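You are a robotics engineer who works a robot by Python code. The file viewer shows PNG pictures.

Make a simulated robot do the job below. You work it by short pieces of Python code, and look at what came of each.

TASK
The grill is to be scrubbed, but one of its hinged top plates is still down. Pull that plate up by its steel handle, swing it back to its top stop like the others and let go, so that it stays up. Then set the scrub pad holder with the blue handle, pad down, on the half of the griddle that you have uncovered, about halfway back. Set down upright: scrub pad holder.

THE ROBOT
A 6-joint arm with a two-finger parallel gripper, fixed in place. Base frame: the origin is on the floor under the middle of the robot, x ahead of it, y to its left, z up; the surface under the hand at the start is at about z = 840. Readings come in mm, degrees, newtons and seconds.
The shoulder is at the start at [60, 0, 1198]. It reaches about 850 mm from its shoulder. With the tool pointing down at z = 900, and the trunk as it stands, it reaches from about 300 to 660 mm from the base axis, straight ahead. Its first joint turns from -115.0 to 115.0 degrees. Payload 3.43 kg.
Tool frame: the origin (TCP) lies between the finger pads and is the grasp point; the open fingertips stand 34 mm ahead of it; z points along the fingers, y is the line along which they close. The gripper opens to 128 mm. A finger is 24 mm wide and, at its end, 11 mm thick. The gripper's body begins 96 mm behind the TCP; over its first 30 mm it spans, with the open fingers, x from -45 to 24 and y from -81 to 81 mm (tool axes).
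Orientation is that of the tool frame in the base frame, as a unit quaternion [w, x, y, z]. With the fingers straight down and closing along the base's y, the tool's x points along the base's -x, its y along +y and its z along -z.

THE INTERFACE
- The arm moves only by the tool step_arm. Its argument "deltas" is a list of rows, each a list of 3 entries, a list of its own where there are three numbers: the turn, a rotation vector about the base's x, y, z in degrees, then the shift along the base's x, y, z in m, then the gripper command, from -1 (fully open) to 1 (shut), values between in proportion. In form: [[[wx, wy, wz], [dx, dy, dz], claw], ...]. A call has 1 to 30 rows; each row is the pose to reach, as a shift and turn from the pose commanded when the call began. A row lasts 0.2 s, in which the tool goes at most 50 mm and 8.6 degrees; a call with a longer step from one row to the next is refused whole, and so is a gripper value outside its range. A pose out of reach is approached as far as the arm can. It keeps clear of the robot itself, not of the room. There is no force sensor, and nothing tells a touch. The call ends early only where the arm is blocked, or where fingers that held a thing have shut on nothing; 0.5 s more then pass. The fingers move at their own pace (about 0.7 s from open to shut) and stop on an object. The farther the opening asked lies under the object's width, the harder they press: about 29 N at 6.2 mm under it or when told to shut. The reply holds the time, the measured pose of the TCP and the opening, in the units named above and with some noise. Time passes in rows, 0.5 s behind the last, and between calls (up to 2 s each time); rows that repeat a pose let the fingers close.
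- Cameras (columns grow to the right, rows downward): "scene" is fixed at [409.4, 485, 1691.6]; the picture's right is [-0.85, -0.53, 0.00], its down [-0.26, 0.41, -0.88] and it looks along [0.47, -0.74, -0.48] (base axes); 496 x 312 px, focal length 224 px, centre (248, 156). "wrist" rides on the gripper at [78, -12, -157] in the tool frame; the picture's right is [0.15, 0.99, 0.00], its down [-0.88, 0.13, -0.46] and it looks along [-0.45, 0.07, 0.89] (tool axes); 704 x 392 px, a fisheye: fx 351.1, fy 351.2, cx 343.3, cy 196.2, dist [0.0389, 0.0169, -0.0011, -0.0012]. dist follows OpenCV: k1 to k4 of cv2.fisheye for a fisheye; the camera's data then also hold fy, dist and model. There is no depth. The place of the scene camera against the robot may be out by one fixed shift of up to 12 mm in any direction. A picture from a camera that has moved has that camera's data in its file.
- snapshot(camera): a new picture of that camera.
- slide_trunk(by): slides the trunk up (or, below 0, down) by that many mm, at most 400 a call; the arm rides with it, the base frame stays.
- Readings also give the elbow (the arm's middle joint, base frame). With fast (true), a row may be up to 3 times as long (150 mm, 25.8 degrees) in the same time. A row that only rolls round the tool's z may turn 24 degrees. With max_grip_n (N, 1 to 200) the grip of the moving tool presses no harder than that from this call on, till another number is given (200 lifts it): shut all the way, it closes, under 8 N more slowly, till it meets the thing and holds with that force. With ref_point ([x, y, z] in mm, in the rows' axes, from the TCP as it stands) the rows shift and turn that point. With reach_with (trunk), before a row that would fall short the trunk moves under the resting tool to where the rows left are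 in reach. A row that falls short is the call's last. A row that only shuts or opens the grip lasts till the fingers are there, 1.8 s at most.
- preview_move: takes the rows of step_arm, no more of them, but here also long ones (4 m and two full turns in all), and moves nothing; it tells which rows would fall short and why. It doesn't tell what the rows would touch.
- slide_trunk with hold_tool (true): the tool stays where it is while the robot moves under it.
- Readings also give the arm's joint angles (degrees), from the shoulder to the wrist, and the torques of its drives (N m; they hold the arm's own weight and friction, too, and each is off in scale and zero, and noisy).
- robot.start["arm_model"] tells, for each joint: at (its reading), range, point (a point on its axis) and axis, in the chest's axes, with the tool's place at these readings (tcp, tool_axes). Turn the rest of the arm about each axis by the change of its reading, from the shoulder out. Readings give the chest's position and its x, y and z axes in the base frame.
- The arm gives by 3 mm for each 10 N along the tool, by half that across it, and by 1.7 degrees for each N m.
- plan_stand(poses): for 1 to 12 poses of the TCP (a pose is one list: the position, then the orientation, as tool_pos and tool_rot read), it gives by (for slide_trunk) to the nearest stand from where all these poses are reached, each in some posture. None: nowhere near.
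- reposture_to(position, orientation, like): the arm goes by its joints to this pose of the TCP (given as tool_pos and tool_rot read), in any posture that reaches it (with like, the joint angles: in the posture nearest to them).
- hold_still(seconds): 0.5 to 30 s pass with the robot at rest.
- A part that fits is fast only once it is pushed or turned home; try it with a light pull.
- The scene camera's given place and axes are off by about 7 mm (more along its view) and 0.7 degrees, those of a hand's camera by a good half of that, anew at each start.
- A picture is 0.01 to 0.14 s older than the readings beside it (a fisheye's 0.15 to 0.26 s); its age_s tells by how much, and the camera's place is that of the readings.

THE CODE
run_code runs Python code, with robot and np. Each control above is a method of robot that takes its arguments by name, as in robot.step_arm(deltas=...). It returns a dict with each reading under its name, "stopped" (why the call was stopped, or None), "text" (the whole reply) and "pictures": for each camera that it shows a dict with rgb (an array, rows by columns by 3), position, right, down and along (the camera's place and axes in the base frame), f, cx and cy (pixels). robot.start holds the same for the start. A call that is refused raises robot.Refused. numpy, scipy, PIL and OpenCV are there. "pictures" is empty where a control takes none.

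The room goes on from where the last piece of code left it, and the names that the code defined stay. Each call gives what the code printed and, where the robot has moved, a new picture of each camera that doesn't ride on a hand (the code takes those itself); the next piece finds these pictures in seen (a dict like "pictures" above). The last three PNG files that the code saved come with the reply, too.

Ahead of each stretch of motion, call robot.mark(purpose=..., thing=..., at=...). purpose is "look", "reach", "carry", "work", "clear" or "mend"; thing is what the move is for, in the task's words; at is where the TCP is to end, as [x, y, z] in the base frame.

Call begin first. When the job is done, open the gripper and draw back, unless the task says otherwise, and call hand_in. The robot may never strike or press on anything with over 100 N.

Request:
begin()

```text
The code runs in /workdir/runs/start0.
t: 0.0
tool_pos: [329.6, -177.9, 1400.7]
tool_rot: [0.001, -0.001, 1.0, 0.0]
finger_gap: 128.0
joint angles: [33.4, 5.5, 0.0, 59.2, 0.0, 115.2, -33.4]
joint torques: [0.24, -8.03, -0.26, -5.25, -0.03, 0.03, 0.05]
elbow: [113.1, -36.1, 1488.6]
trunk travel left (down, up): [-878.0, 112.0]
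chest position: [0.1, 0.0, 1197.9]
chest axes: [[1.0, 0.0002, 0.0], [-0.0002, 1.0, 0.0], [0.0, 0.0, 1.0]]
at 0 s; pictures: scene
```

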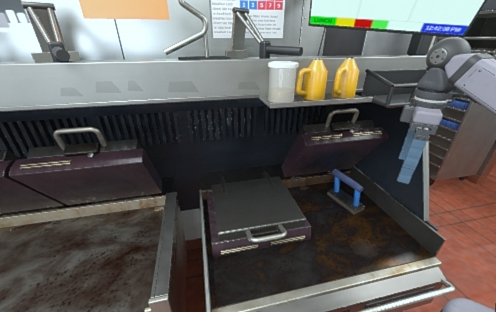

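```python
from PIL import Image
import cv2, json
print(robot.start.keys())
print(robot.start['arm_model'])
print(robot.start['text'])
s=robot.snapshot(camera='scene'); w=robot.snapshot(camera='wrist')
S0=s['pictures']['scene']; W0=w['pictures']['wrist']
for p in (S0,W0): print({k:v for k,v in p.items() if k!='rgb'})
Image.fromarray(S0['rgb']).resize((1488,936),Image.LANCZOS).save('s0.png')
Image.fromarray(W0['rgb']).resize((1408,784),Image.LANCZOS).save('w0.png')
```

```text
dict_keys(['stopped', 'text', 't', 'tool_pos', 'tool_rot', 'finger_gap', 'joint angles', 'joint torques', 'elbow', 'trunk travel left (down, up)', 'chest position', 'chest axes', 'pictures', 'arm_model'])
{'at': [33.39, 5.53, 0.0, 59.18, -0.01, 115.16, -33.41], 'range': [[-112.0, 112.0], [-18.0, 155.0], [0.0, 0.0], [2.0, 147.0], [-164.0, 164.0], [-115.0, 115.0], [-172.0, 172.0]], 'point': [[60.0, 0.0, -100.0], [60.0, 0.0, 0.0], [67.2, -4.7, 88.7], [113.0, -34.9, 292.2], [173.7, -75.0, 365.3], [329.2, -177.5, 453.3], [329.4, -177.6, 383.3]], 'axis': [[0.0, 0.0, -1.0], [0.5504, 0.8349, 0.0], [0.0, 0.0, 0.0], [0.5504, 0.8349, 0.0], [0.7549, -0.4976, 0.4272], [0.5504, 0.8349, -0.0001], [0.0018, -0.0013, -1.0]], 'slides': [False, False, False, False, False, False, False], 'tcp': [329.7, -177.8, 202.3], 'tool_axes': [[-1.0, -0.0003, -0.0018], [-0.0003, 1.0, -0.0013], [0.0018, -0.0013, -1.0]]}
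t: 0.0
tool_pos: [329.6, -177.9, 1400.7]
tool_rot: [0.001, -0.001, 1.0, 0.0]
finger_gap: 128.0
joint angles: [33.4, 5.5, 0.0, 59.2, 0.0, 115.2, -33.4]
joint torques: [0.24, -8.03, -0.26, -5.25, -0.03, 0.03, 0.05]
elbow: [113.1, -36.1, 1488.6]
trunk travel left (down, up): [-878.0, 112.0]
chest position: [0.1, 0.0, 1197.9]
chest axes: [[1.0, 0.0002, 0.0], [-0.0002, 1.0, 0.0], [0.0, 0.0, 1.0]]
{'position': array([ 409.4,  485. , 1691.6]), 'right': array([-0.8465, -0.5324,  0.    ]), 'down': array([-0.2553,  0.4059, -0.8775]), 'along': array([ 0.4672, -0.7429, -0.4795]), 'f': 224.0, 'cx': 248.0, 'cy': 156.0, 'age_s': 0.115}
{'position': array([ 253.2, -188.2, 1556.8]), 'right': array([-0.147 ,  0.9891, -0.0016]), 'down': array([0.8798, 0.1315, 0.4567]), 'along': array([ 0.4519,  0.0658, -0.8897]), 'f': 351.1, 'cx': 343.3, 'cy': 196.2, 'fy': 351.2, 'dist': array([ 0.0389,  0.0169, -0.0011, -0.0012]), 'model': 'fisheye', 'age_s': 0.226}
at 0 s; pictures: s0.png, w0.png
```

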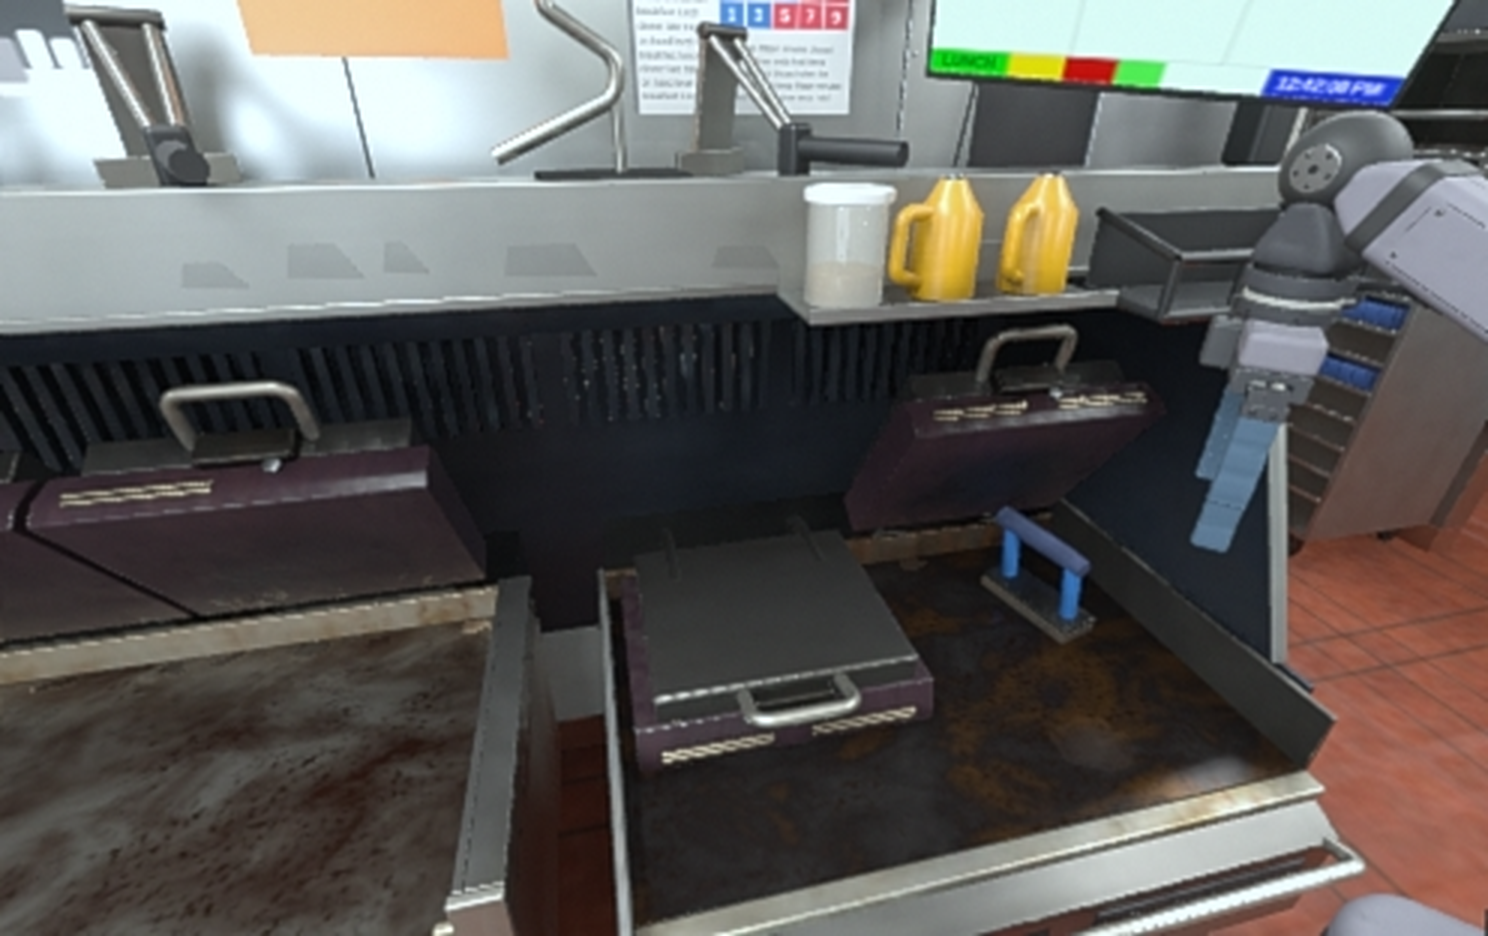

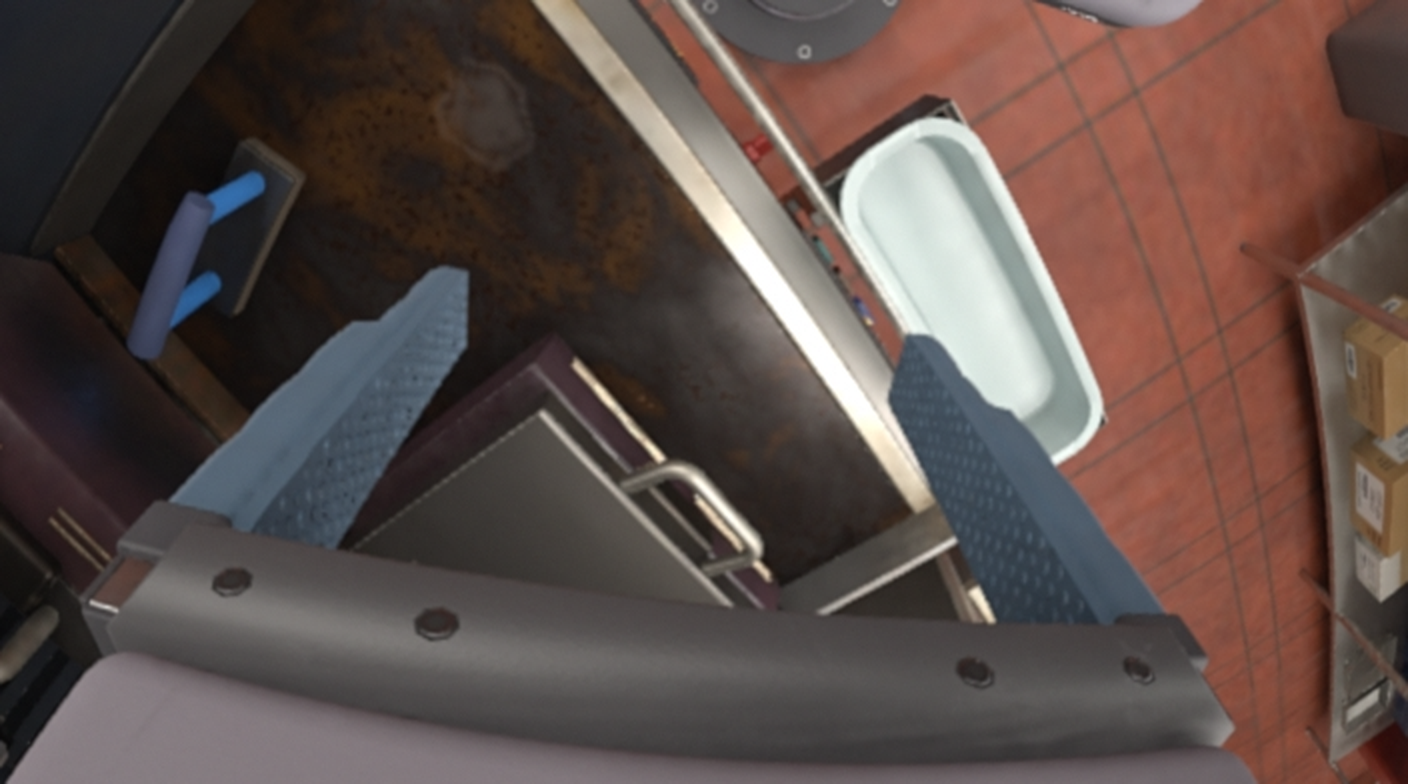

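```python
from scipy.spatial.transform import Rotation as Rot
from PIL import ImageDraw
def snap(cam,n=6):
    ps=[robot.snapshot(camera=cam)['pictures'][cam] for i in range(n)]
    p=dict(ps[-1]); p['rgb']=np.mean([q['rgb'].astype(float) for q in ps],0).round().astype(np.uint8)
    for k in ('position','right','down','along'): p[k]=np.mean([q[k] for q in ps],0)
    return p
def ray(p,u,v):
    if p.get('model')=='fisheye':
        K=np.array([[p['f'],0,p['cx']],[0,p['fy'],p['cy']],[0,0,1]])
        x,y=cv2.fisheye.undistortPoints(np.array([[[u,v]]],float),K,np.array(p['dist']))[0,0]
    else: x,y=(u-p['cx'])/p['f'],(v-p['cy'])/p['f']
    d=x*p['right']+y*p['down']+p['along']; return np.array(p['position']),d/np.linalg.norm(d)
def proj(p,P):
    d=np.atleast_2d(P)-p['position']; c=np.stack([d@p['right'],d@p['down'],d@p['along']],1)
    if p.get('model')=='fisheye':
        r=np.hypot(c[:,0],c[:,1]); th=np.arctan2(r,c[:,2]); k=p['dist']
        td=th*(1+k[0]*th**2+k[1]*th**4+k[2]*th**6+k[3]*th**8)
        return np.stack([p['cx']+p['f']*td*c[:,0]/r,p['cy']+p['fy']*td*c[:,1]/r],1)
    return np.stack([p['cx']+p['f']*c[:,0]/c[:,2],p['cy']+p['f']*c[:,1]/c[:,2]],1)
def onz(p,u,v,z):
    o,d=ray(p,u,v); return o+d*(z-o[2])/d[2]
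def tri(*obs):
    A=np.zeros((3,3));b=np.zeros(3);R=[ray(*o) for o in obs]
    for o,d in R:
        M=np.eye(3)-np.outer(d,d);A+=M;b+=M@o
    P=np.linalg.solve(A,b)
    return P.round(1),[round(float(np.linalg.norm(np.cross(P-o,d))),1) for o,d in R]
def crop(p,box,sc,name,gam=0.7,pts=None,step=10,lines=None):
    x0,y0,x1,y1=box
    a=(255*(p['rgb'][y0:y1,x0:x1]/255.)**gam).astype(np.uint8)
    im=Image.fromarray(a).resize(((x1-x0)*sc,(y1-y0)*sc),Image.BICUBIC); d=ImageDraw.Draw(im)
    T=lambda u,v:((u-x0+.5)*sc,(v-y0+.5)*sc)
    for u in range(-(-x0//step)*step,x1,step):
        X=T(u,0)[0]; d.line([X,0,X,8],fill='yellow'); d.text((X+2,8),str(u),fill='yellow')
        for v in range(-(-y0//step)*step,y1,step):
            X,Y=T(u,v); d.ellipse([X-1,Y-1,X+1,Y+1],fill='cyan')
    for v in range(-(-y0//step)*step,y1,step):
        Y=T(0,v)[1]; d.line([0,Y,8,Y],fill='yellow'); d.text((10,Y-4),str(v),fill='yellow')
    if pts is not None:
        for u,v in proj(p,np.array(pts,float)):
            X,Y=T(u,v); d.ellipse([X-3,Y-3,X+3,Y+3],outline='red')
    if lines is not None:
        for A,B in lines:
            q=proj(p,np.linspace(A,B,20)); d.line([T(*x) for x in q],fill='lime')
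    im.save(name)
S0=snap('scene',10);W0=snap('wrist')
crop(S0,(190,160,330,270),10,'a.png')
crop(S0,(270,95,410,225),9,'b.png')
crop(W0,(240,150,420,320),7,'c.png')
```

```text
at 0 s; pictures: a.png, b.png, c.png
```

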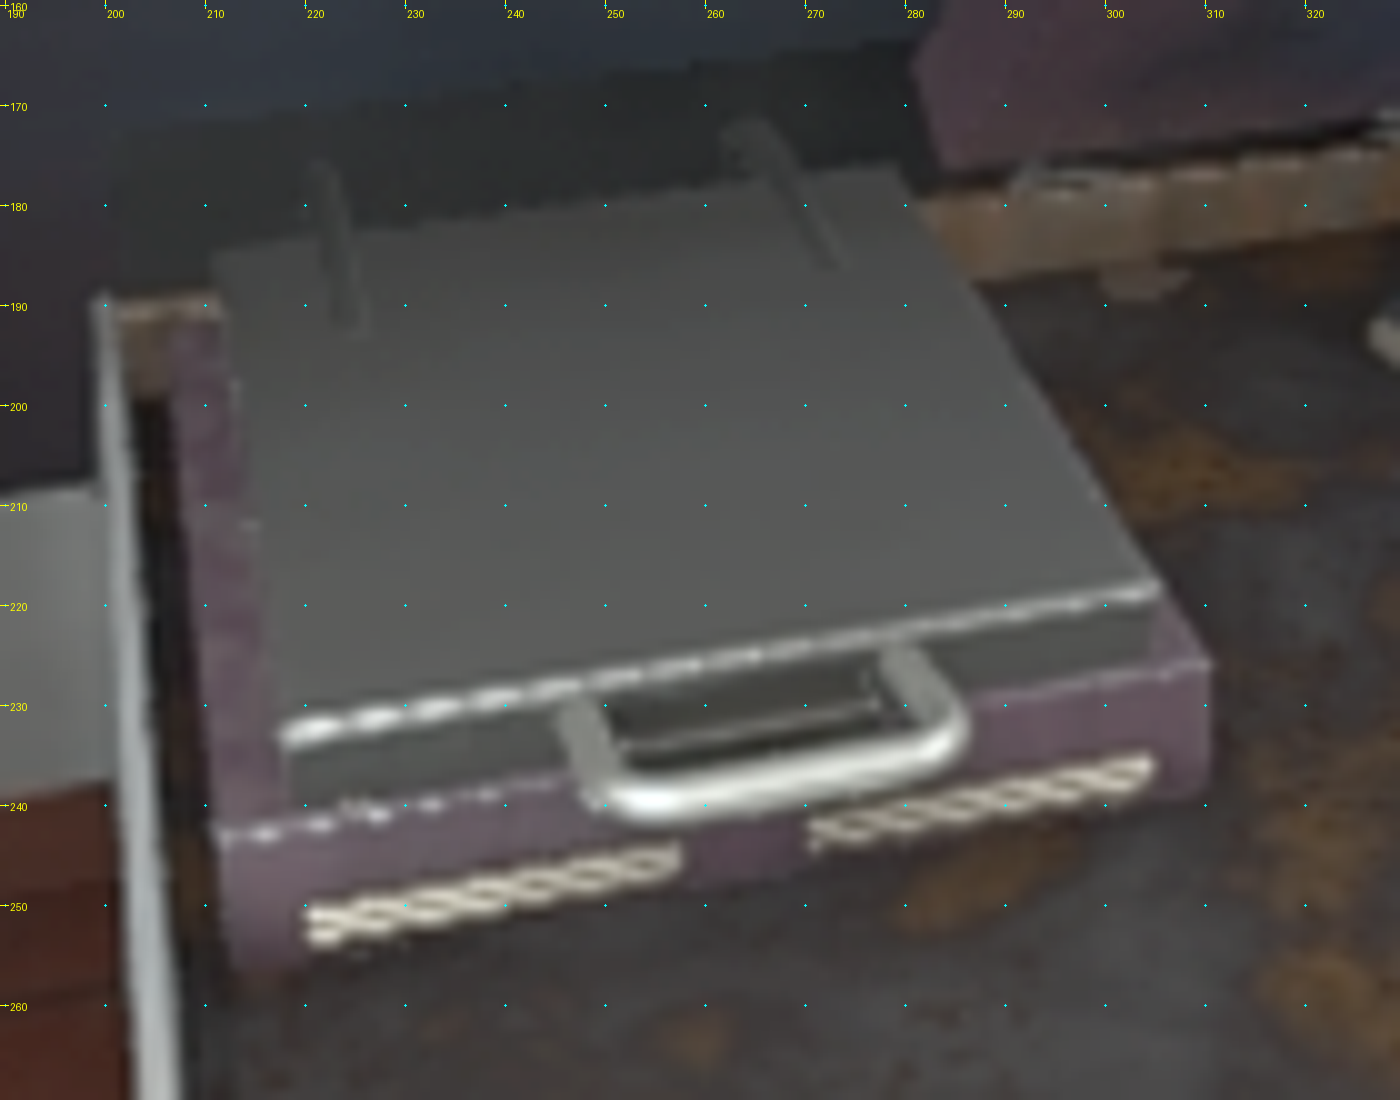

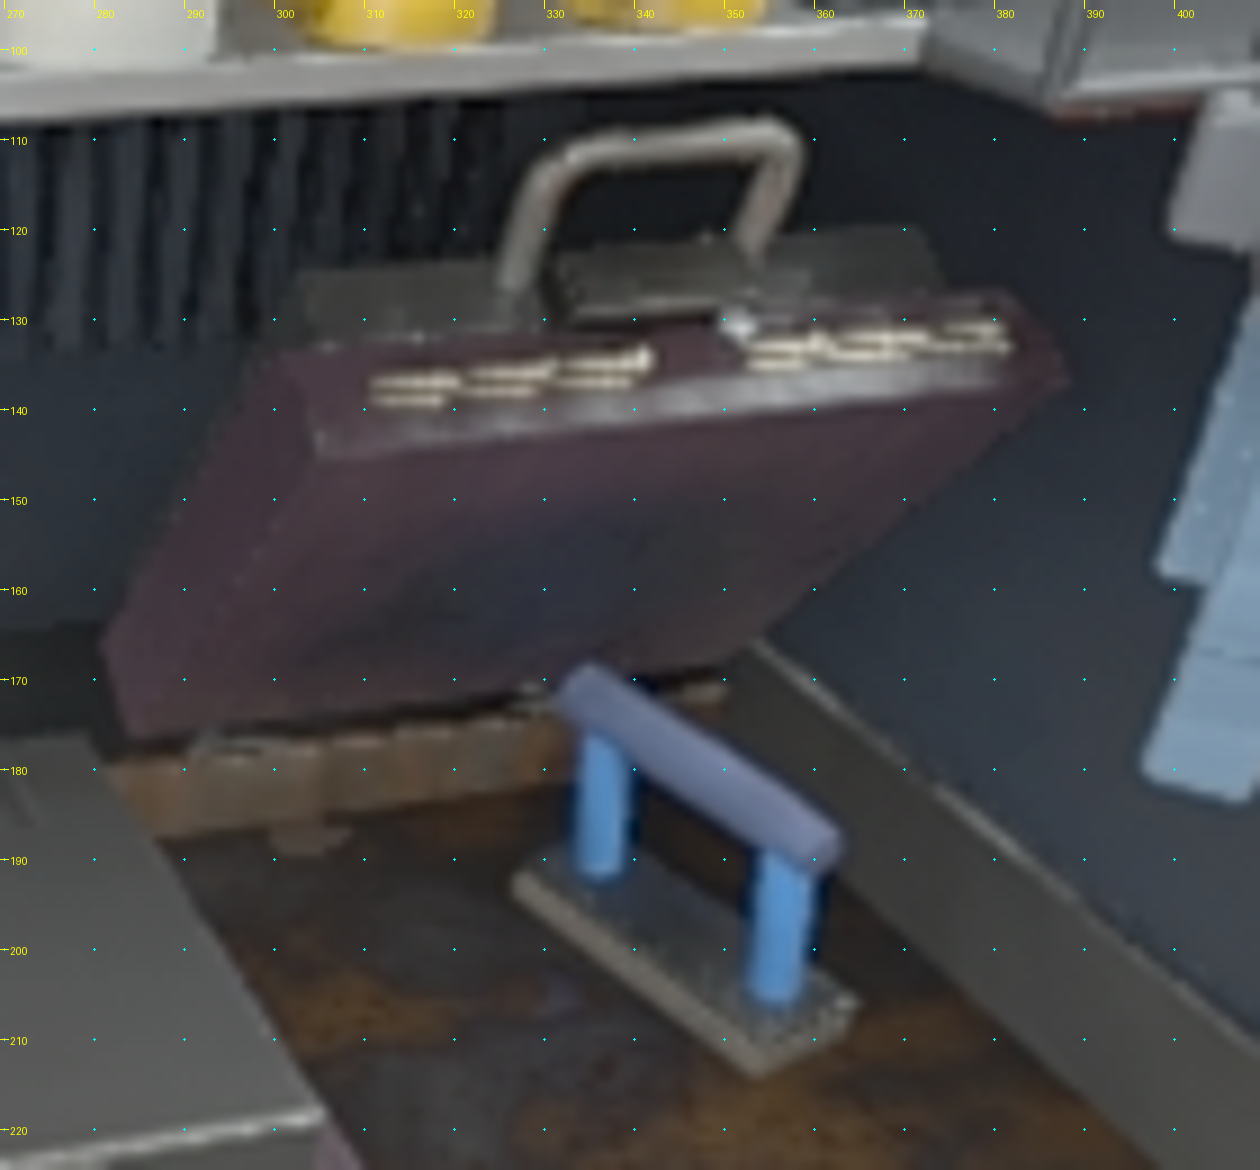

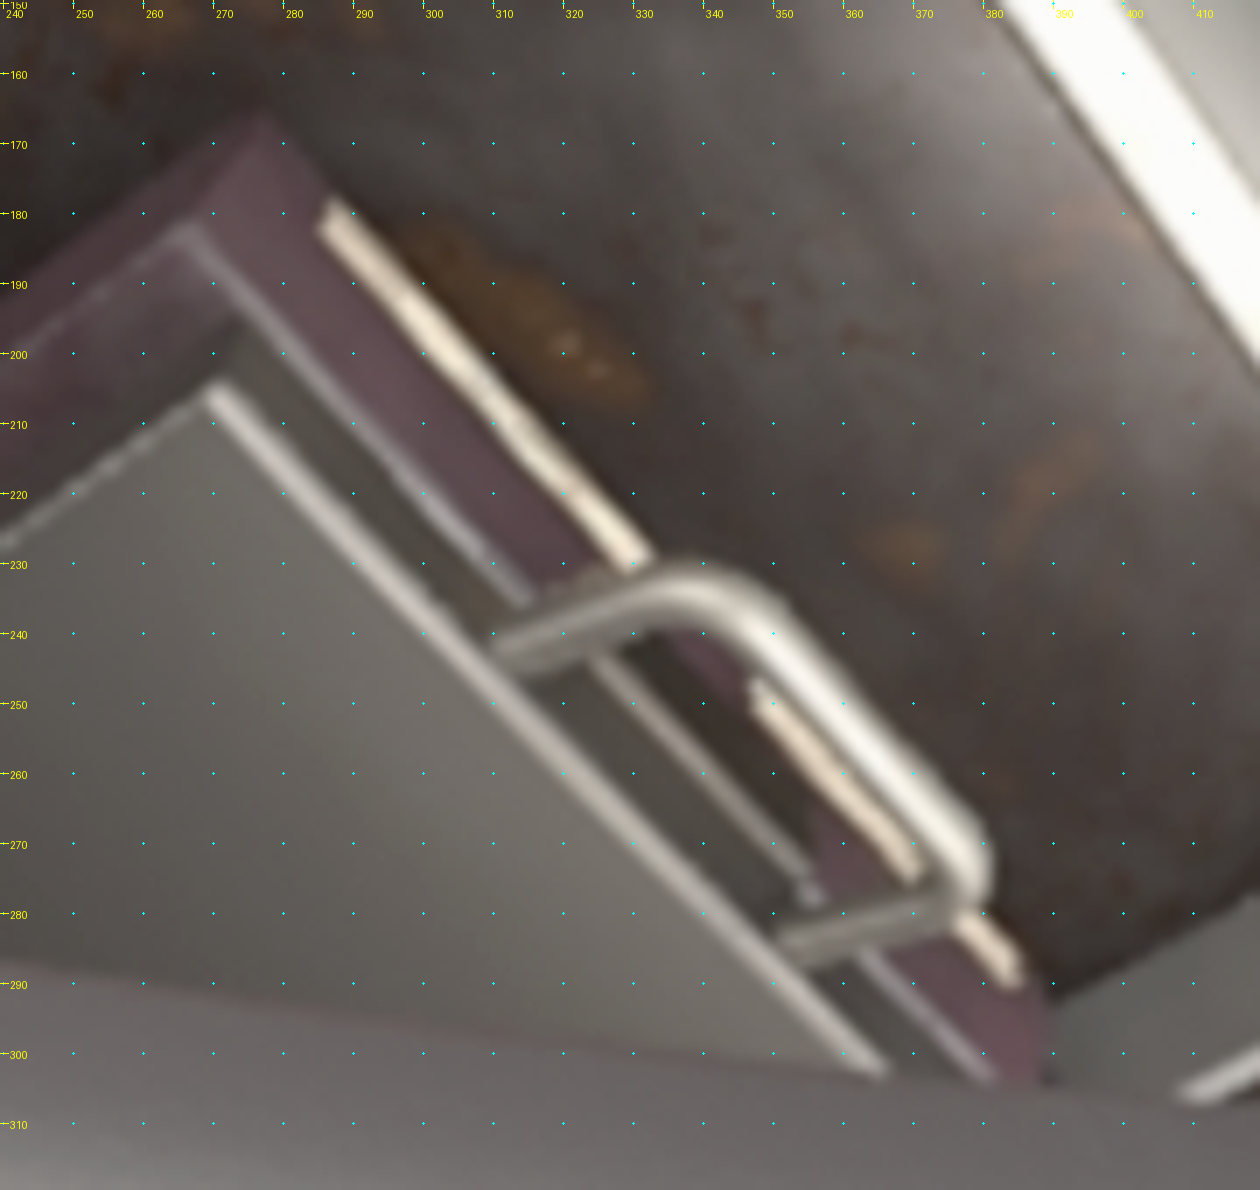

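```python
pairs={'lidFR':((305.3,218.3),(269.8,205.5)),'plateFRtop':((310.5,225.7),(265.7,182.5)),'plateFRbot':((309.7,238.5),(277,166)),
'stripeR_R':((304.7,236.3),(286,180)),'stripeL_L':((220.3,252.2),(385,289.5)),'stripeL_R':((257.5,245.3),(347,247.5)),
'legR':((279,224.5),(311,243)),'legL':((247,230),(352,285)),'barmid':((268,237.3),(361,253))}
for k,(a,b) in pairs.items(): print(k,tri((S0,*a),(W0,*b)))
crop(W0,(10,40,190,230),6,'a.png')
crop(S0,(180,150,470,312),5,'b.png',step=20)
crop(S0,(0,100,200,240),7,'c.png')
```

```text
lidFR (array([ 590.6, -281.6,  969.2]), [1.9, 1.9])
plateFRtop (array([ 566.6, -300.5,  920.5]), [2.0, 2.0])
plateFRbot (array([ 557.3, -289.8,  852.4]), [1.6, 1.6])
stripeR_R (array([ 575.5, -264.5,  879.6]), [1.2, 1.2])
stripeL_L (array([848. ,   8.2, 880.1]), [0.6, 0.6])
stripeL_R (array([ 733.6, -109. ,  875.4]), [0.1, 0.1])
legR (array([ 675.9, -194.3,  957.6]), [0.4, 0.4])
legL (array([776.7, -91.8, 959.1]), [0.8, 0.8])
barmid (array([675.4, -90.6, 975.3]), [2.4, 2.4])
at 0 s; pictures: a.png, b.png, c.png
```

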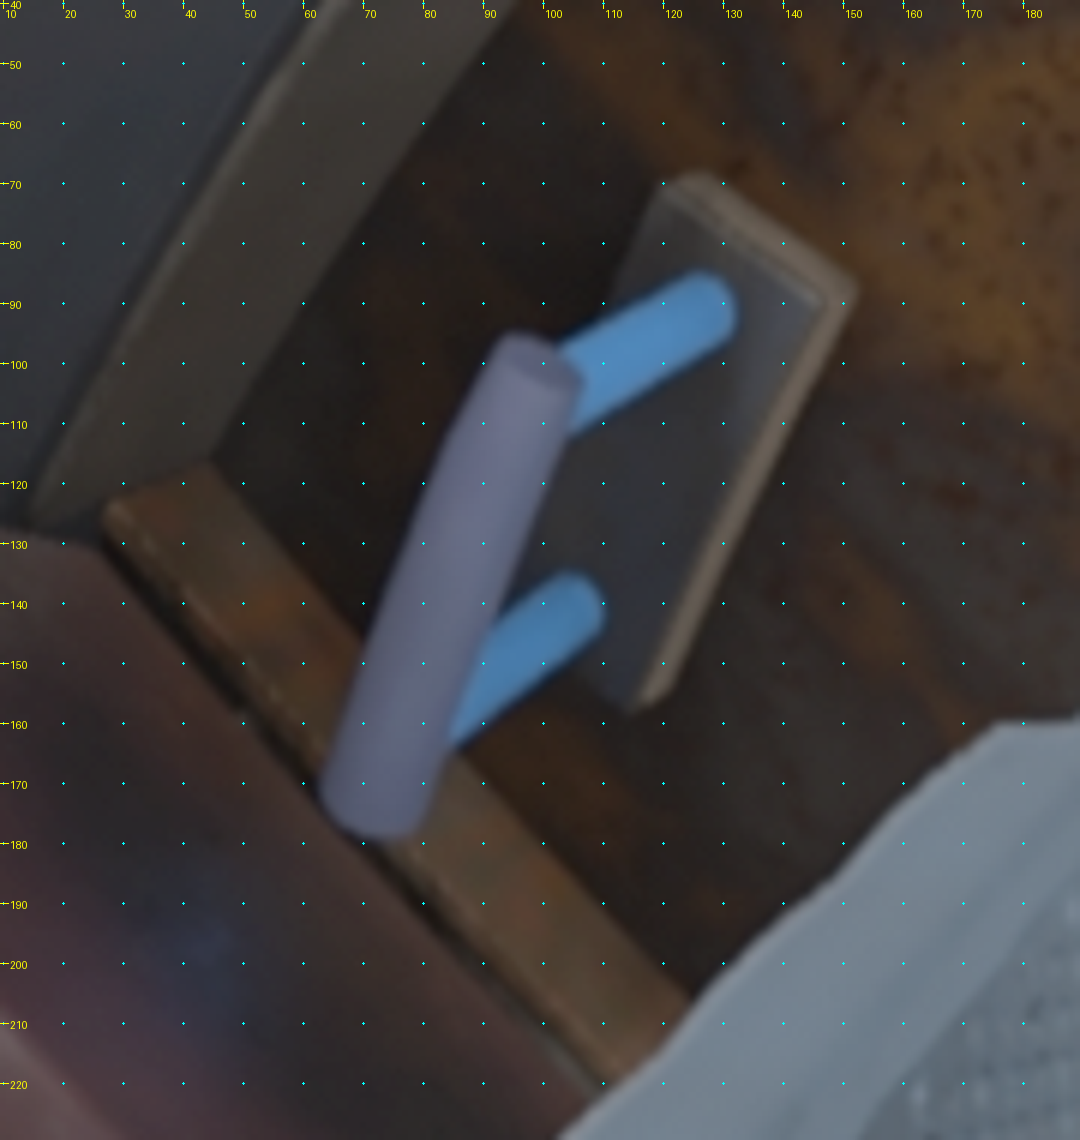

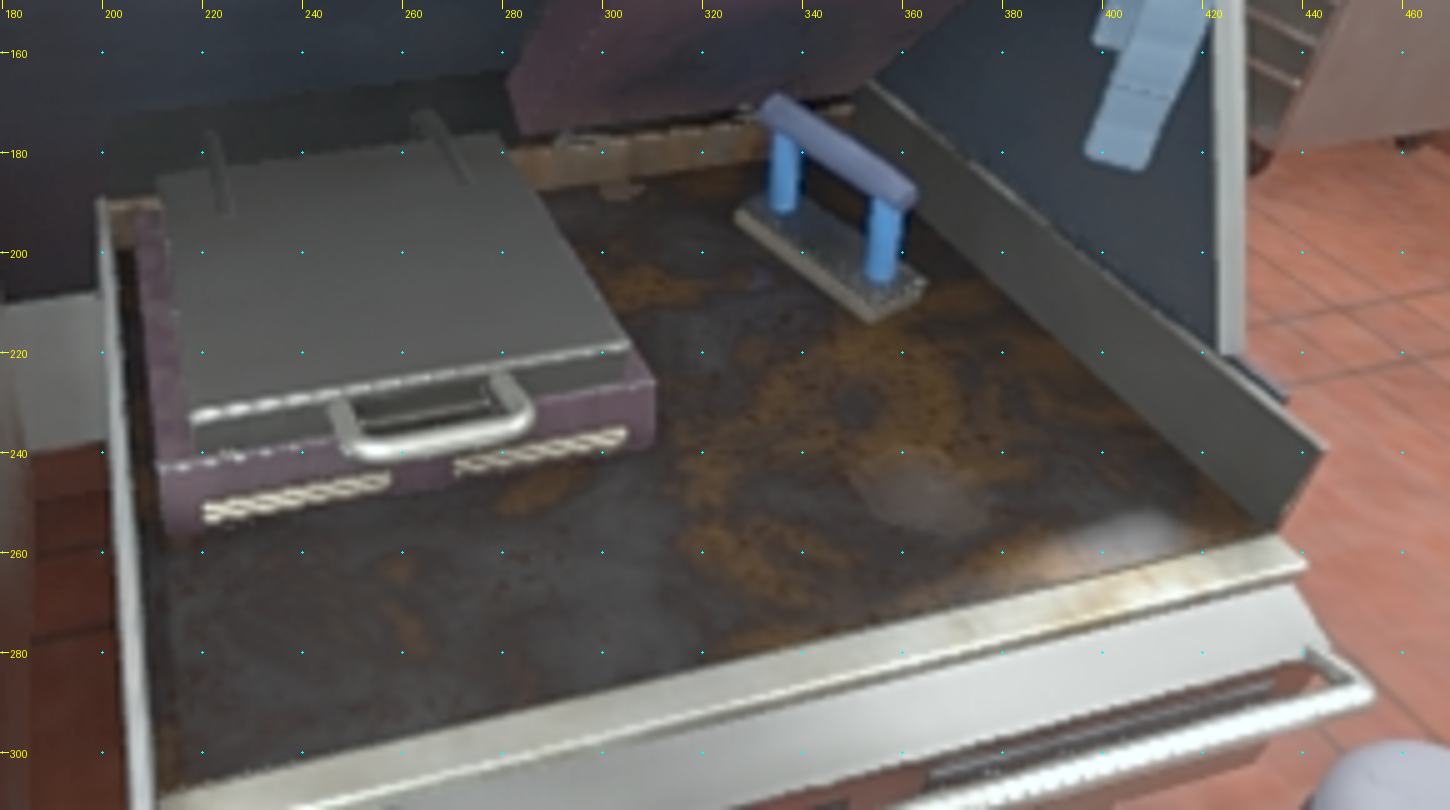

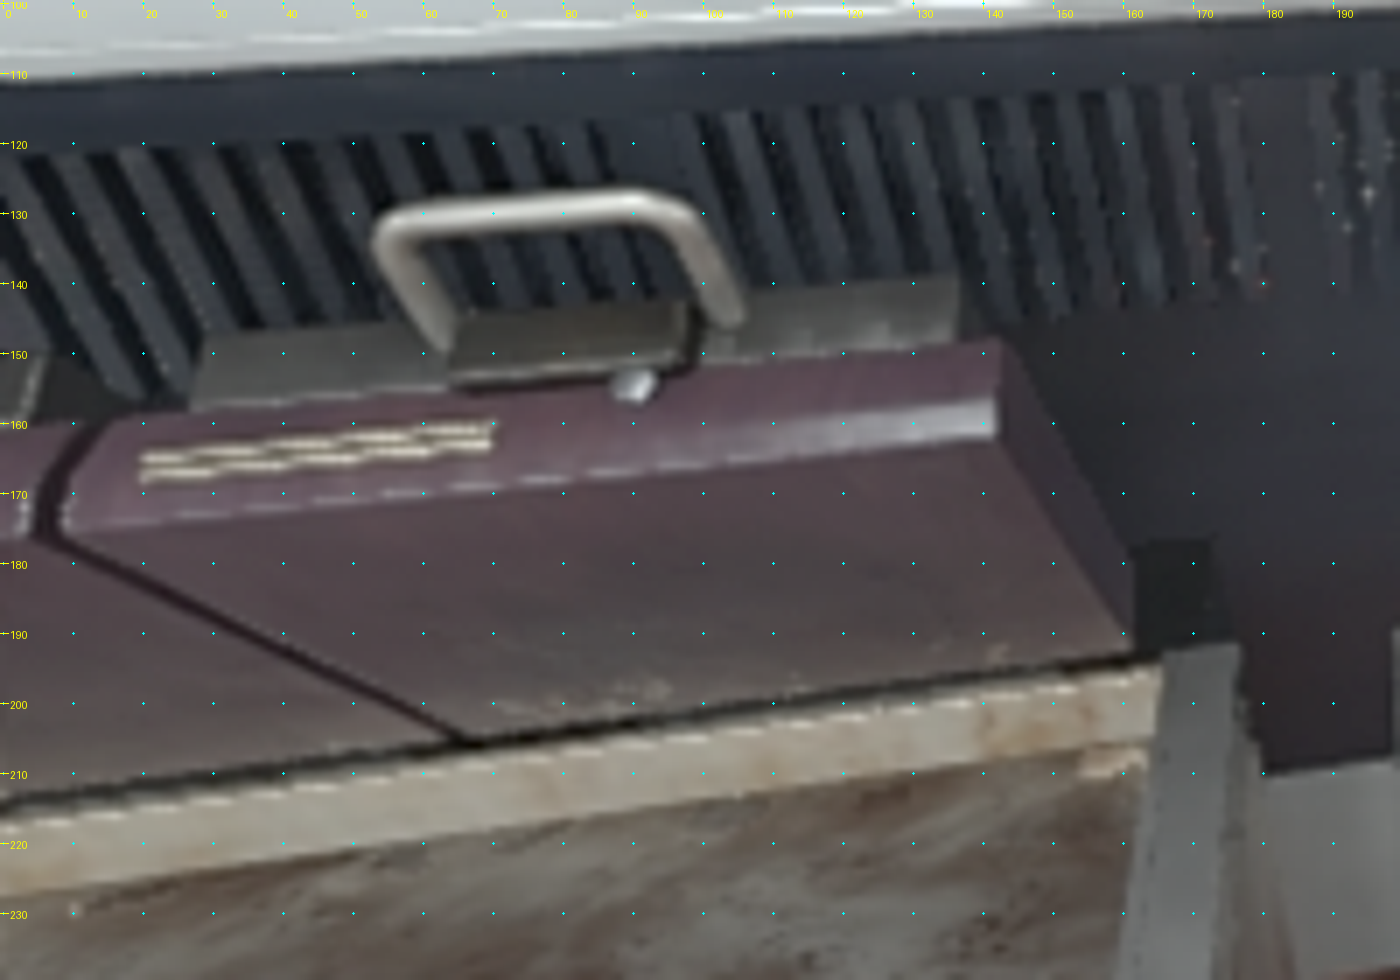

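```python
np.set_printoptions(suppress=True,precision=1,linewidth=150)
def setyaw(y):
    global U,B,G
    y=np.radians(y); B=np.array([np.cos(y),np.sin(y),0]);U=np.array([-np.sin(y),np.cos(y),0]);G=np.stack([B,U,[0,0,1]])
setyaw(-45)
g=lambda P:G@np.array(P,float)   # (back,left,z)
ig=lambda q:G.T@np.array(q,float)
pairs.update({'padNL':((353.8,214.2),(152.5,87.5)),'padFL':((326.5,193.7),(121,154)),'padNR':((364,208.5),(126,68)),
'gripN':((360.5,188.7),(99,100)),'gripF':((334,171),(71,173.5)),'postN':((355.7,205),(126,91)),'postF':((336,191),(104,141)),
'spot':((259,263),(369,228)),'backcorner':((350,171),(27,123))})
for k,(a,b) in pairs.items():
    P,e=tri((S0,*a),(W0,*b)); print(k,P,g(P),e)
print()
for k,(u,v,z) in {'lidFL':(217.7,233,969),'lidFR':(305.3,218.3,969),'lidBL':(210.7,185,969),'lidBR':(279,175.7,969),'plFL':(211,243,920),'plFR':(310.5,225.7,920),'plBL':(206.5,191.7,920),
 'gridFL':(211,307,840),'gridFR':(434,256,840),'gridBL':(203,199.5,840),'gridBm':(287,187.5,840),'gridBm2':(330,182,840),'armL0':(225,193,972),'armR0':(273.5,186,972)}.items():
    print(k,g(onz(S0,u,v,z)))
for k,(u,v,z) in {'gridBR':(45,116,840),'f1':(266,0,840),'f2':(383,150,840),'f3':(456,255,840),'l1':(391,292,840),'r1':(95,40,840),'b':(124,205,840)}.items():
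    print(k,g(onz(W0,u,v,z)))
```

```text
lidFR [ 590.6 -281.6  969.2] [616.7 218.5 969.2] [1.9, 1.9]
plateFRtop [ 566.6 -300.5  920.5] [613.1 188.2 920.5] [2.0, 2.0]
plateFRbot [ 557.3 -289.8  852.4] [599.  189.2 852.4] [1.6, 1.6]
stripeR_R [ 575.5 -264.5  879.6] [594.  219.9 879.6] [1.2, 1.2]
stripeL_L [848.    8.2 880.1] [593.8 605.4 880.1] [0.6, 0.6]
stripeL_R [ 733.6 -109.   875.4] [595.8 441.7 875.4] [0.1, 0.1]
legR [ 675.9 -194.3  957.6] [615.3 340.5 957.6] [0.4, 0.4]
legL [776.7 -91.8 959.1] [614.1 484.3 959.1] [0.8, 0.8]
barmid [675.4 -90.6 975.3] [541.6 413.5 975.3] [2.4, 2.4]
padNL [ 412.4 -590.6  836.7] [ 709.2 -126.   836.7] [2.0, 2.0]
padFL [ 584.5 -692.6  834.6] [903.  -76.4 834.6] [0.9, 0.9]
padNR [ 371.4 -654.   846.7] [ 725.1 -199.8  846.7] [0.2, 0.2]
gripN [ 414.5 -637.9  973.8] [ 744.2 -158.   973.8] [0.6, 0.6]
gripF [ 576.2 -732.8  980.8] [ 925.6 -110.7  980.8] [1.9, 1.9]
postN [ 417.7 -646.3  859. ] [ 752.4 -161.6  859. ] [3.3, 3.3]
postF [ 541.1 -719.6  859.2] [ 891.4 -126.2  859.2] [4.4, 4.4]
spot [696.7 -60.9 837.4] [535.7 449.6 837.4] [1.4, 1.4]
backcorner [ 507.4 -956.4  882.7] [1035.1 -317.5  882.7] [1.0, 1.0]

lidFL [617.2 608.  969. ]
lidFR [614.5 218.2 969. ]
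lidBL [960.3 609.5 969. ]
lidBR [964.  216.4 969. ]
plFL [615.1 639.5 920. ]
plFR [611.2 187.6 920. ]
plBL [971.  635.8 920. ]
gridFL [405.5 662.6 840. ]
gridFR [ 398.6 -303.   840. ]
gridBL [1007.3  660.7  840. ]
gridBm [1007.7  138.4  840. ]
gridBm2 [1001.4 -157.9  840. ]
armL0 [869.9 543.4 972. ]
armR0 [871.9 280.9 972. ]
gridBR [1012.  -303.3  840. ]
f1 [397.7 -92.7 840. ]
f2 [395.9 301.7 840. ]
f3 [397.8 655.5 840. ]
l1 [603.  657.3 840. ]
r1 [ 745.3 -306.5  840. ]
b [1011.7   18.4  840. ]
at 0 s; pictures: none, as the robot has not moved
```

```python
from scipy.optimize import least_squares
def swing(q,hb,hz,ang):
    q=np.array(q,float);t=np.radians(ang);db,dz=q[0]-hb,q[2]-hz
    return np.array([hb+db*np.cos(t)+dz*np.sin(t),q[1],hz-db*np.sin(t)+dz*np.cos(t)])
def ona(p,u,v,a):
    o,d=ray(p,u,v);o=g(o);d=g(d);return o+d*(a-o[1])/d[1]
def onb(p,u,v,b):
    o,d=ray(p,u,v);o=g(o);d=g(d);return o+d*(b-o[0])/d[0]
feat=[((268,237.3),975.3,(344,110.2)),((217.7,233),969,(302.5,124.7)),((305.3,218.3),969,(371.5,119.9)),((211,243),920,(299.5,133.7)),((310.5,225.7),920,(381.5,126.9)),
((247,230),958,(326.3,126)),((279,224.5),958,(352.3,123)),((220.3,252.2),879,(311,138.2)),((257.5,245.3),879,(342,135.3)),((304.7,236.3),879,(381.5,131.8)),((270.3,242.7),879,(352.7,134.2))]
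Q=[g(onz(S0,*a,z)) for a,z,b in feat]
for fix in (None,-460,-470,-480):
    def res(x):
        r=[proj(S0,ig(swing(q,*x[:3])+[0,x[3] if fix is None else fix,0]))[0]-f[2] for q,f in zip(Q,feat)]
        return np.ravel(r)
    r=least_squares(res,[1040,950,50,-470]); print(r.x,np.abs(r.fun).max(),r.cost, swing([541.6,413,975.3],*r.x[:3]))
    if fix is None: print(np.sqrt(np.diag(np.linalg.inv(r.jac.T@r.jac)))*.4)
for uv in [(284,176.3),(280.5,166.5),(305.5,145.5),(299.5,133.7)]: print(ona(S0,*uv,167))
print('arm ends',ona(S0,221.5,176,543),ona(S0,264.5,172.5,281))
print('wrist right plate corner',ona(W0,25,131,-283))
crop(W0,(0,110,130,392),4,'a.png',gam=.5)
crop(S0,(195,150,345,200),10,'b.png',gam=.4)
crop(S0,(150,0,470,140),5,'c.png',step=20)
```

```text
[1056.   874.9   57.3 -466.9] 2.024780065335861 4.322875218725311 [ 862.6  413.  1362. ]
[6.5 6.4 0.9 2.9]
[1054.2  885.6   57.4 -470. ] 1.8676620415645147 4.799050923737422 [ 854.   413.  1365.9]
[1056.7  870.1   57.2 -470. ] 2.0948319984800605 4.417399488721363 [ 866.5  413.  1360.2]
[1059.2  854.5   57.  -470. ] 2.3159956731699936 5.953552244019038 [ 879.1  413.  1354.5]
[1004.8  167.   930.8]
[1072.2  167.   960.4]
[ 794.8  167.  1238.4]
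[ 868.4  167.  1266.9]
arm ends [1018.6  543.   979.8] [1039.   281.   953.1]
wrist right plate corner [1002.3 -283.   936. ]
at 0 s; pictures: a.png, b.png, c.png
```

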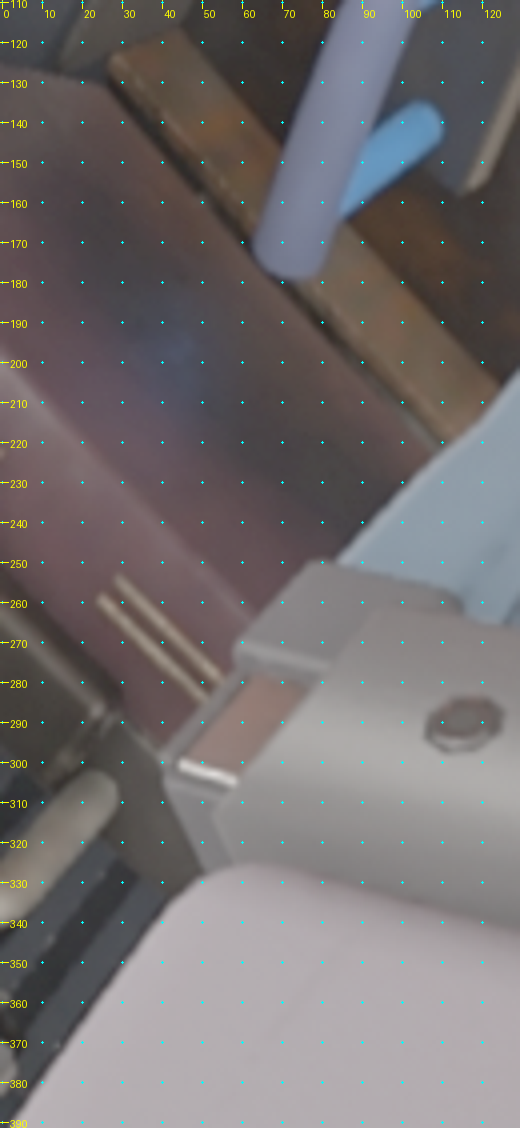

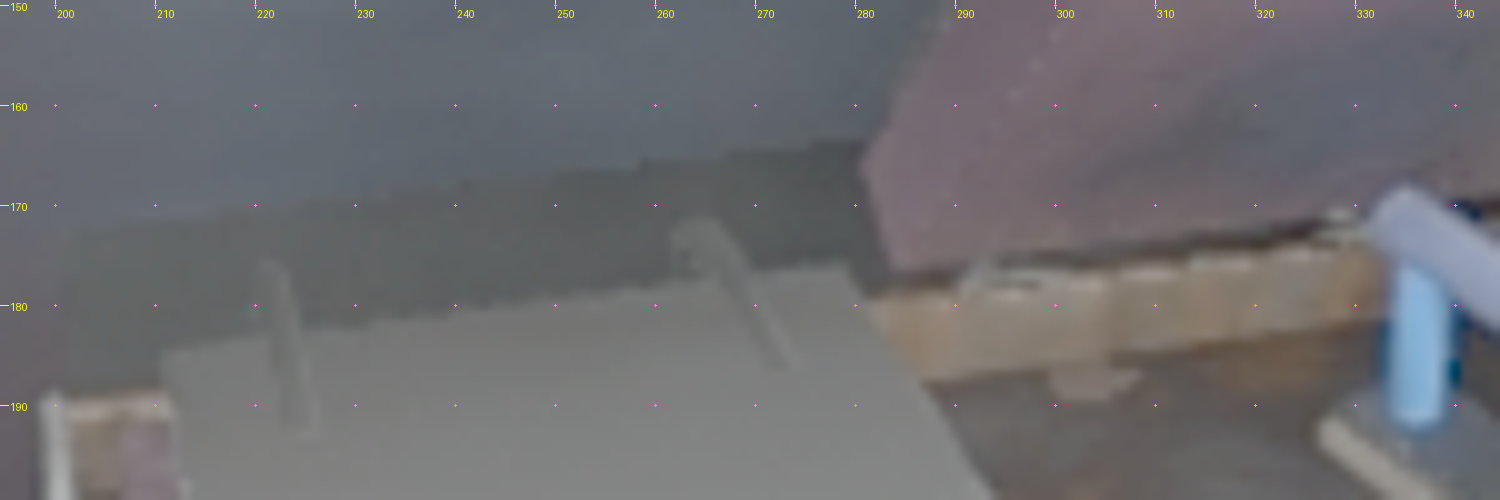

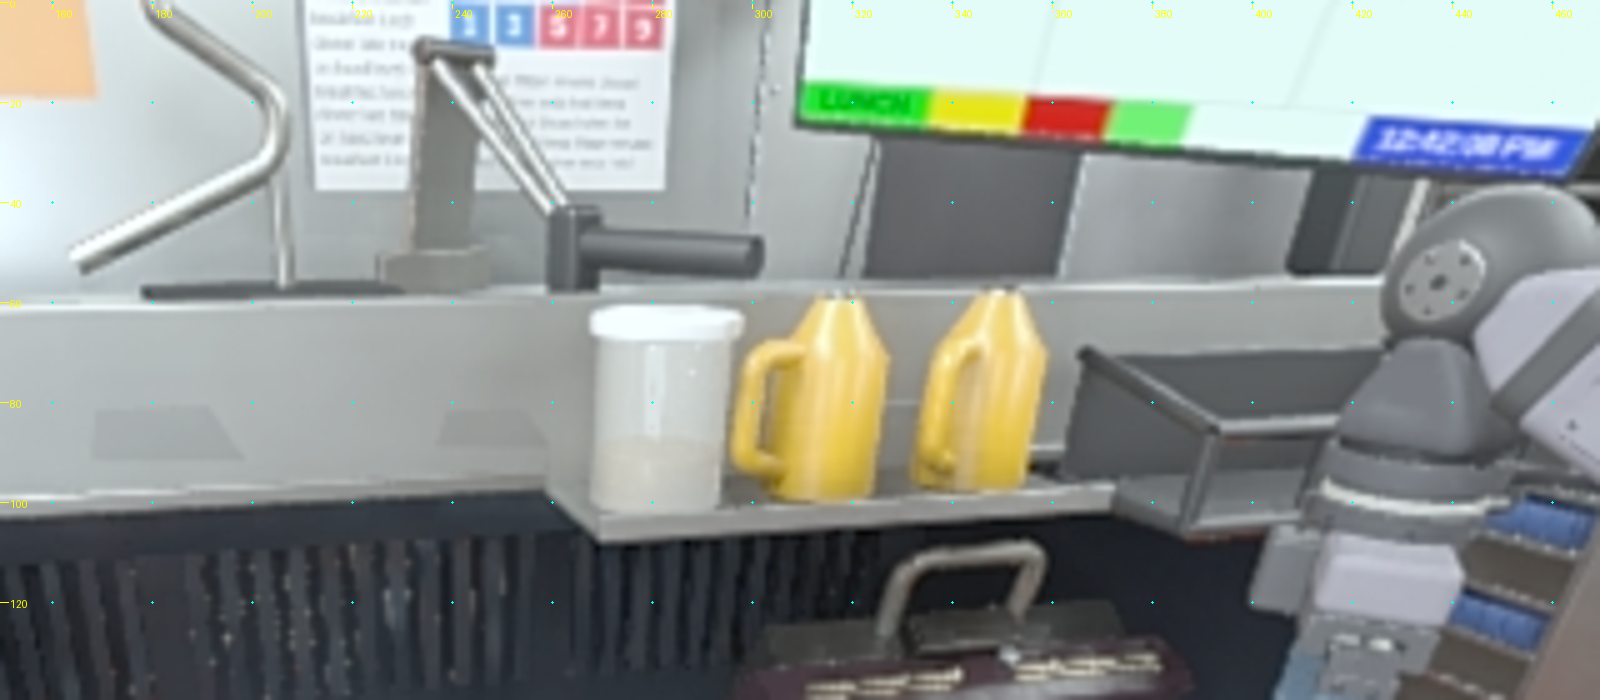

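```python
for a in (-320,-350,-400): print(a,ona(S0,425,215,a),ona(S0,425,145,a))
for b in (400,450,500,550,600,650,700,750): print(b,'hood low',onb(S0,250,97.5,b),onb(S0,0,110,b),'top',onb(S0,250,58,b),'shelf corner',onb(S0,269.5,108,b),'back',onb(S0,259,97,b),'shelf R',onb(S0,372,101,b))
fix=None
r=least_squares(res,[1040,950,50,-470]);print(r.fun.reshape(-1,2))
for q in Q: print(q)
# right plate features seen in wrist
for k,(a,b) in {'stripeL_R':((342,135.3),(25.5,256)),'legL':((326.3,126.5),(22,308))}.items():
    P,e=tri((S0,*a),(W0,*b)); print(k,P,g(P),e)
pts=[ig(swing(q,*r.x[:3])+[0,r.x[3],0]) for q in Q]
for p in pts: print(g(p))
crop(W0,(0,110,130,392),4,'a.png',gam=.5,pts=pts)
crop(S0,(270,95,410,225),9,'b.png',pts=pts)
```

```text
-320 [ 512.5 -320.   969.5] [ 636.5 -320.  1263.4]
-350 [ 530.4 -350.   946.8] [ 658.2 -350.  1249.9]
-400 [ 560.1 -400.   908.9] [ 694.4 -400.  1227.4]
400 hood low [ 400.   524.9 1575.3] [ 400.   959.1 1578.3] top [ 400.   525.2 1650.6] shelf corner [ 400.   481.4 1550.2] back [ 400.   505.5 1575.2] shelf R [ 400.   225.4 1550.3]
450 hood low [ 450.   513.  1562.4] [ 450.   995.1 1565.8] top [ 450.   513.4 1646.1] shelf corner [ 450.   464.7 1534.6] back [ 450.   491.5 1562.4] shelf R [ 450.   180.5 1534.7]
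500 hood low [ 500.   501.2 1549.6] [ 500.  1031.1 1553.3] top [ 500.   501.6 1641.6] shelf corner [ 500.  448. 1519.] back [ 500.   477.5 1549.6] shelf R [ 500.   135.6 1519.2]
550 hood low [ 550.   489.3 1536.8] [ 550.  1067.1 1540.8] top [ 550.   489.7 1637.1] shelf corner [ 550.   431.4 1503.4] back [ 550.   463.6 1536.7] shelf R [ 550.    90.7 1503.6]
600 hood low [ 600.   477.4 1524. ] [ 600.  1103.2 1528.3] top [ 600.   477.9 1632.6] shelf corner [ 600.   414.7 1487.8] back [ 600.   449.6 1523.9] shelf R [ 600.    45.8 1488. ]
650 hood low [ 650.   465.6 1511.1] [ 650.  1139.2 1515.8] top [ 650.   466.1 1628.1] shelf corner [ 650.   398.1 1472.2] back [ 650.   435.6 1511.1] shelf R [ 650.     0.9 1472.4]
700 hood low [ 700.   453.7 1498.3] [ 700.  1175.2 1503.3] top [ 700.   454.3 1623.5] shelf corner [ 700.   381.4 1456.6] back [ 700.   421.6 1498.3] shelf R [ 700.   -44.  1456.9]
750 hood low [ 750.   441.8 1485.5] [ 750.  1211.2 1490.8] top [ 750.   442.4 1619. ] shelf corner [ 750.   364.8 1441. ] back [ 750.   407.6 1485.4] shelf R [ 750.   -88.9 1441.3]
[[ 0.5  2. ]
 [ 0.   0.9]
 [ 0.2 -0.5]
 [ 0.1  0.4]
 [-0.1 -0.9]
 [-0.1 -0.7]
 [-0.6 -0. ]
 [-0.5 -0. ]
 [-0.1 -0.3]
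 [ 0.5 -0.8]
 [ 0.  -0.2]]
[544.5 414.  975.3]
[617.2 608.  969. ]
[614.5 218.2 969. ]
[615.1 639.5 920. ]
[611.2 187.6 920. ]
[616.1 484.2 958. ]
[615.5 340.8 958. ]
[594.  605.3 879. ]
[593.1 442.5 879. ]
[593.1 219.4 879. ]
[593.9 383.6 879. ]
stripeL_R [ 555.2 -588.  1267.8] [ 808.4  -23.2 1267.8] [2.2, 2.2]
legL [ 639.9 -613.1 1290.5] [ 886.    19.  1290.5] [5.6, 5.6]
[ 864.2  -52.9 1359.6]
[ 898.2  141.1 1295. ]
[ 896.7 -248.7 1297.3]
[ 855.8  172.6 1270.3]
[ 853.7 -279.3 1273.6]
[ 888.3   17.4 1290. ]
[ 888.  -126.1 1290.5]
[ 809.9  138.4 1265.9]
[ 809.4  -24.4 1266.7]
[ 809.4 -247.4 1266.6]
[ 809.9  -83.2 1266. ]
at 0 s; pictures: a.png, b.png
```

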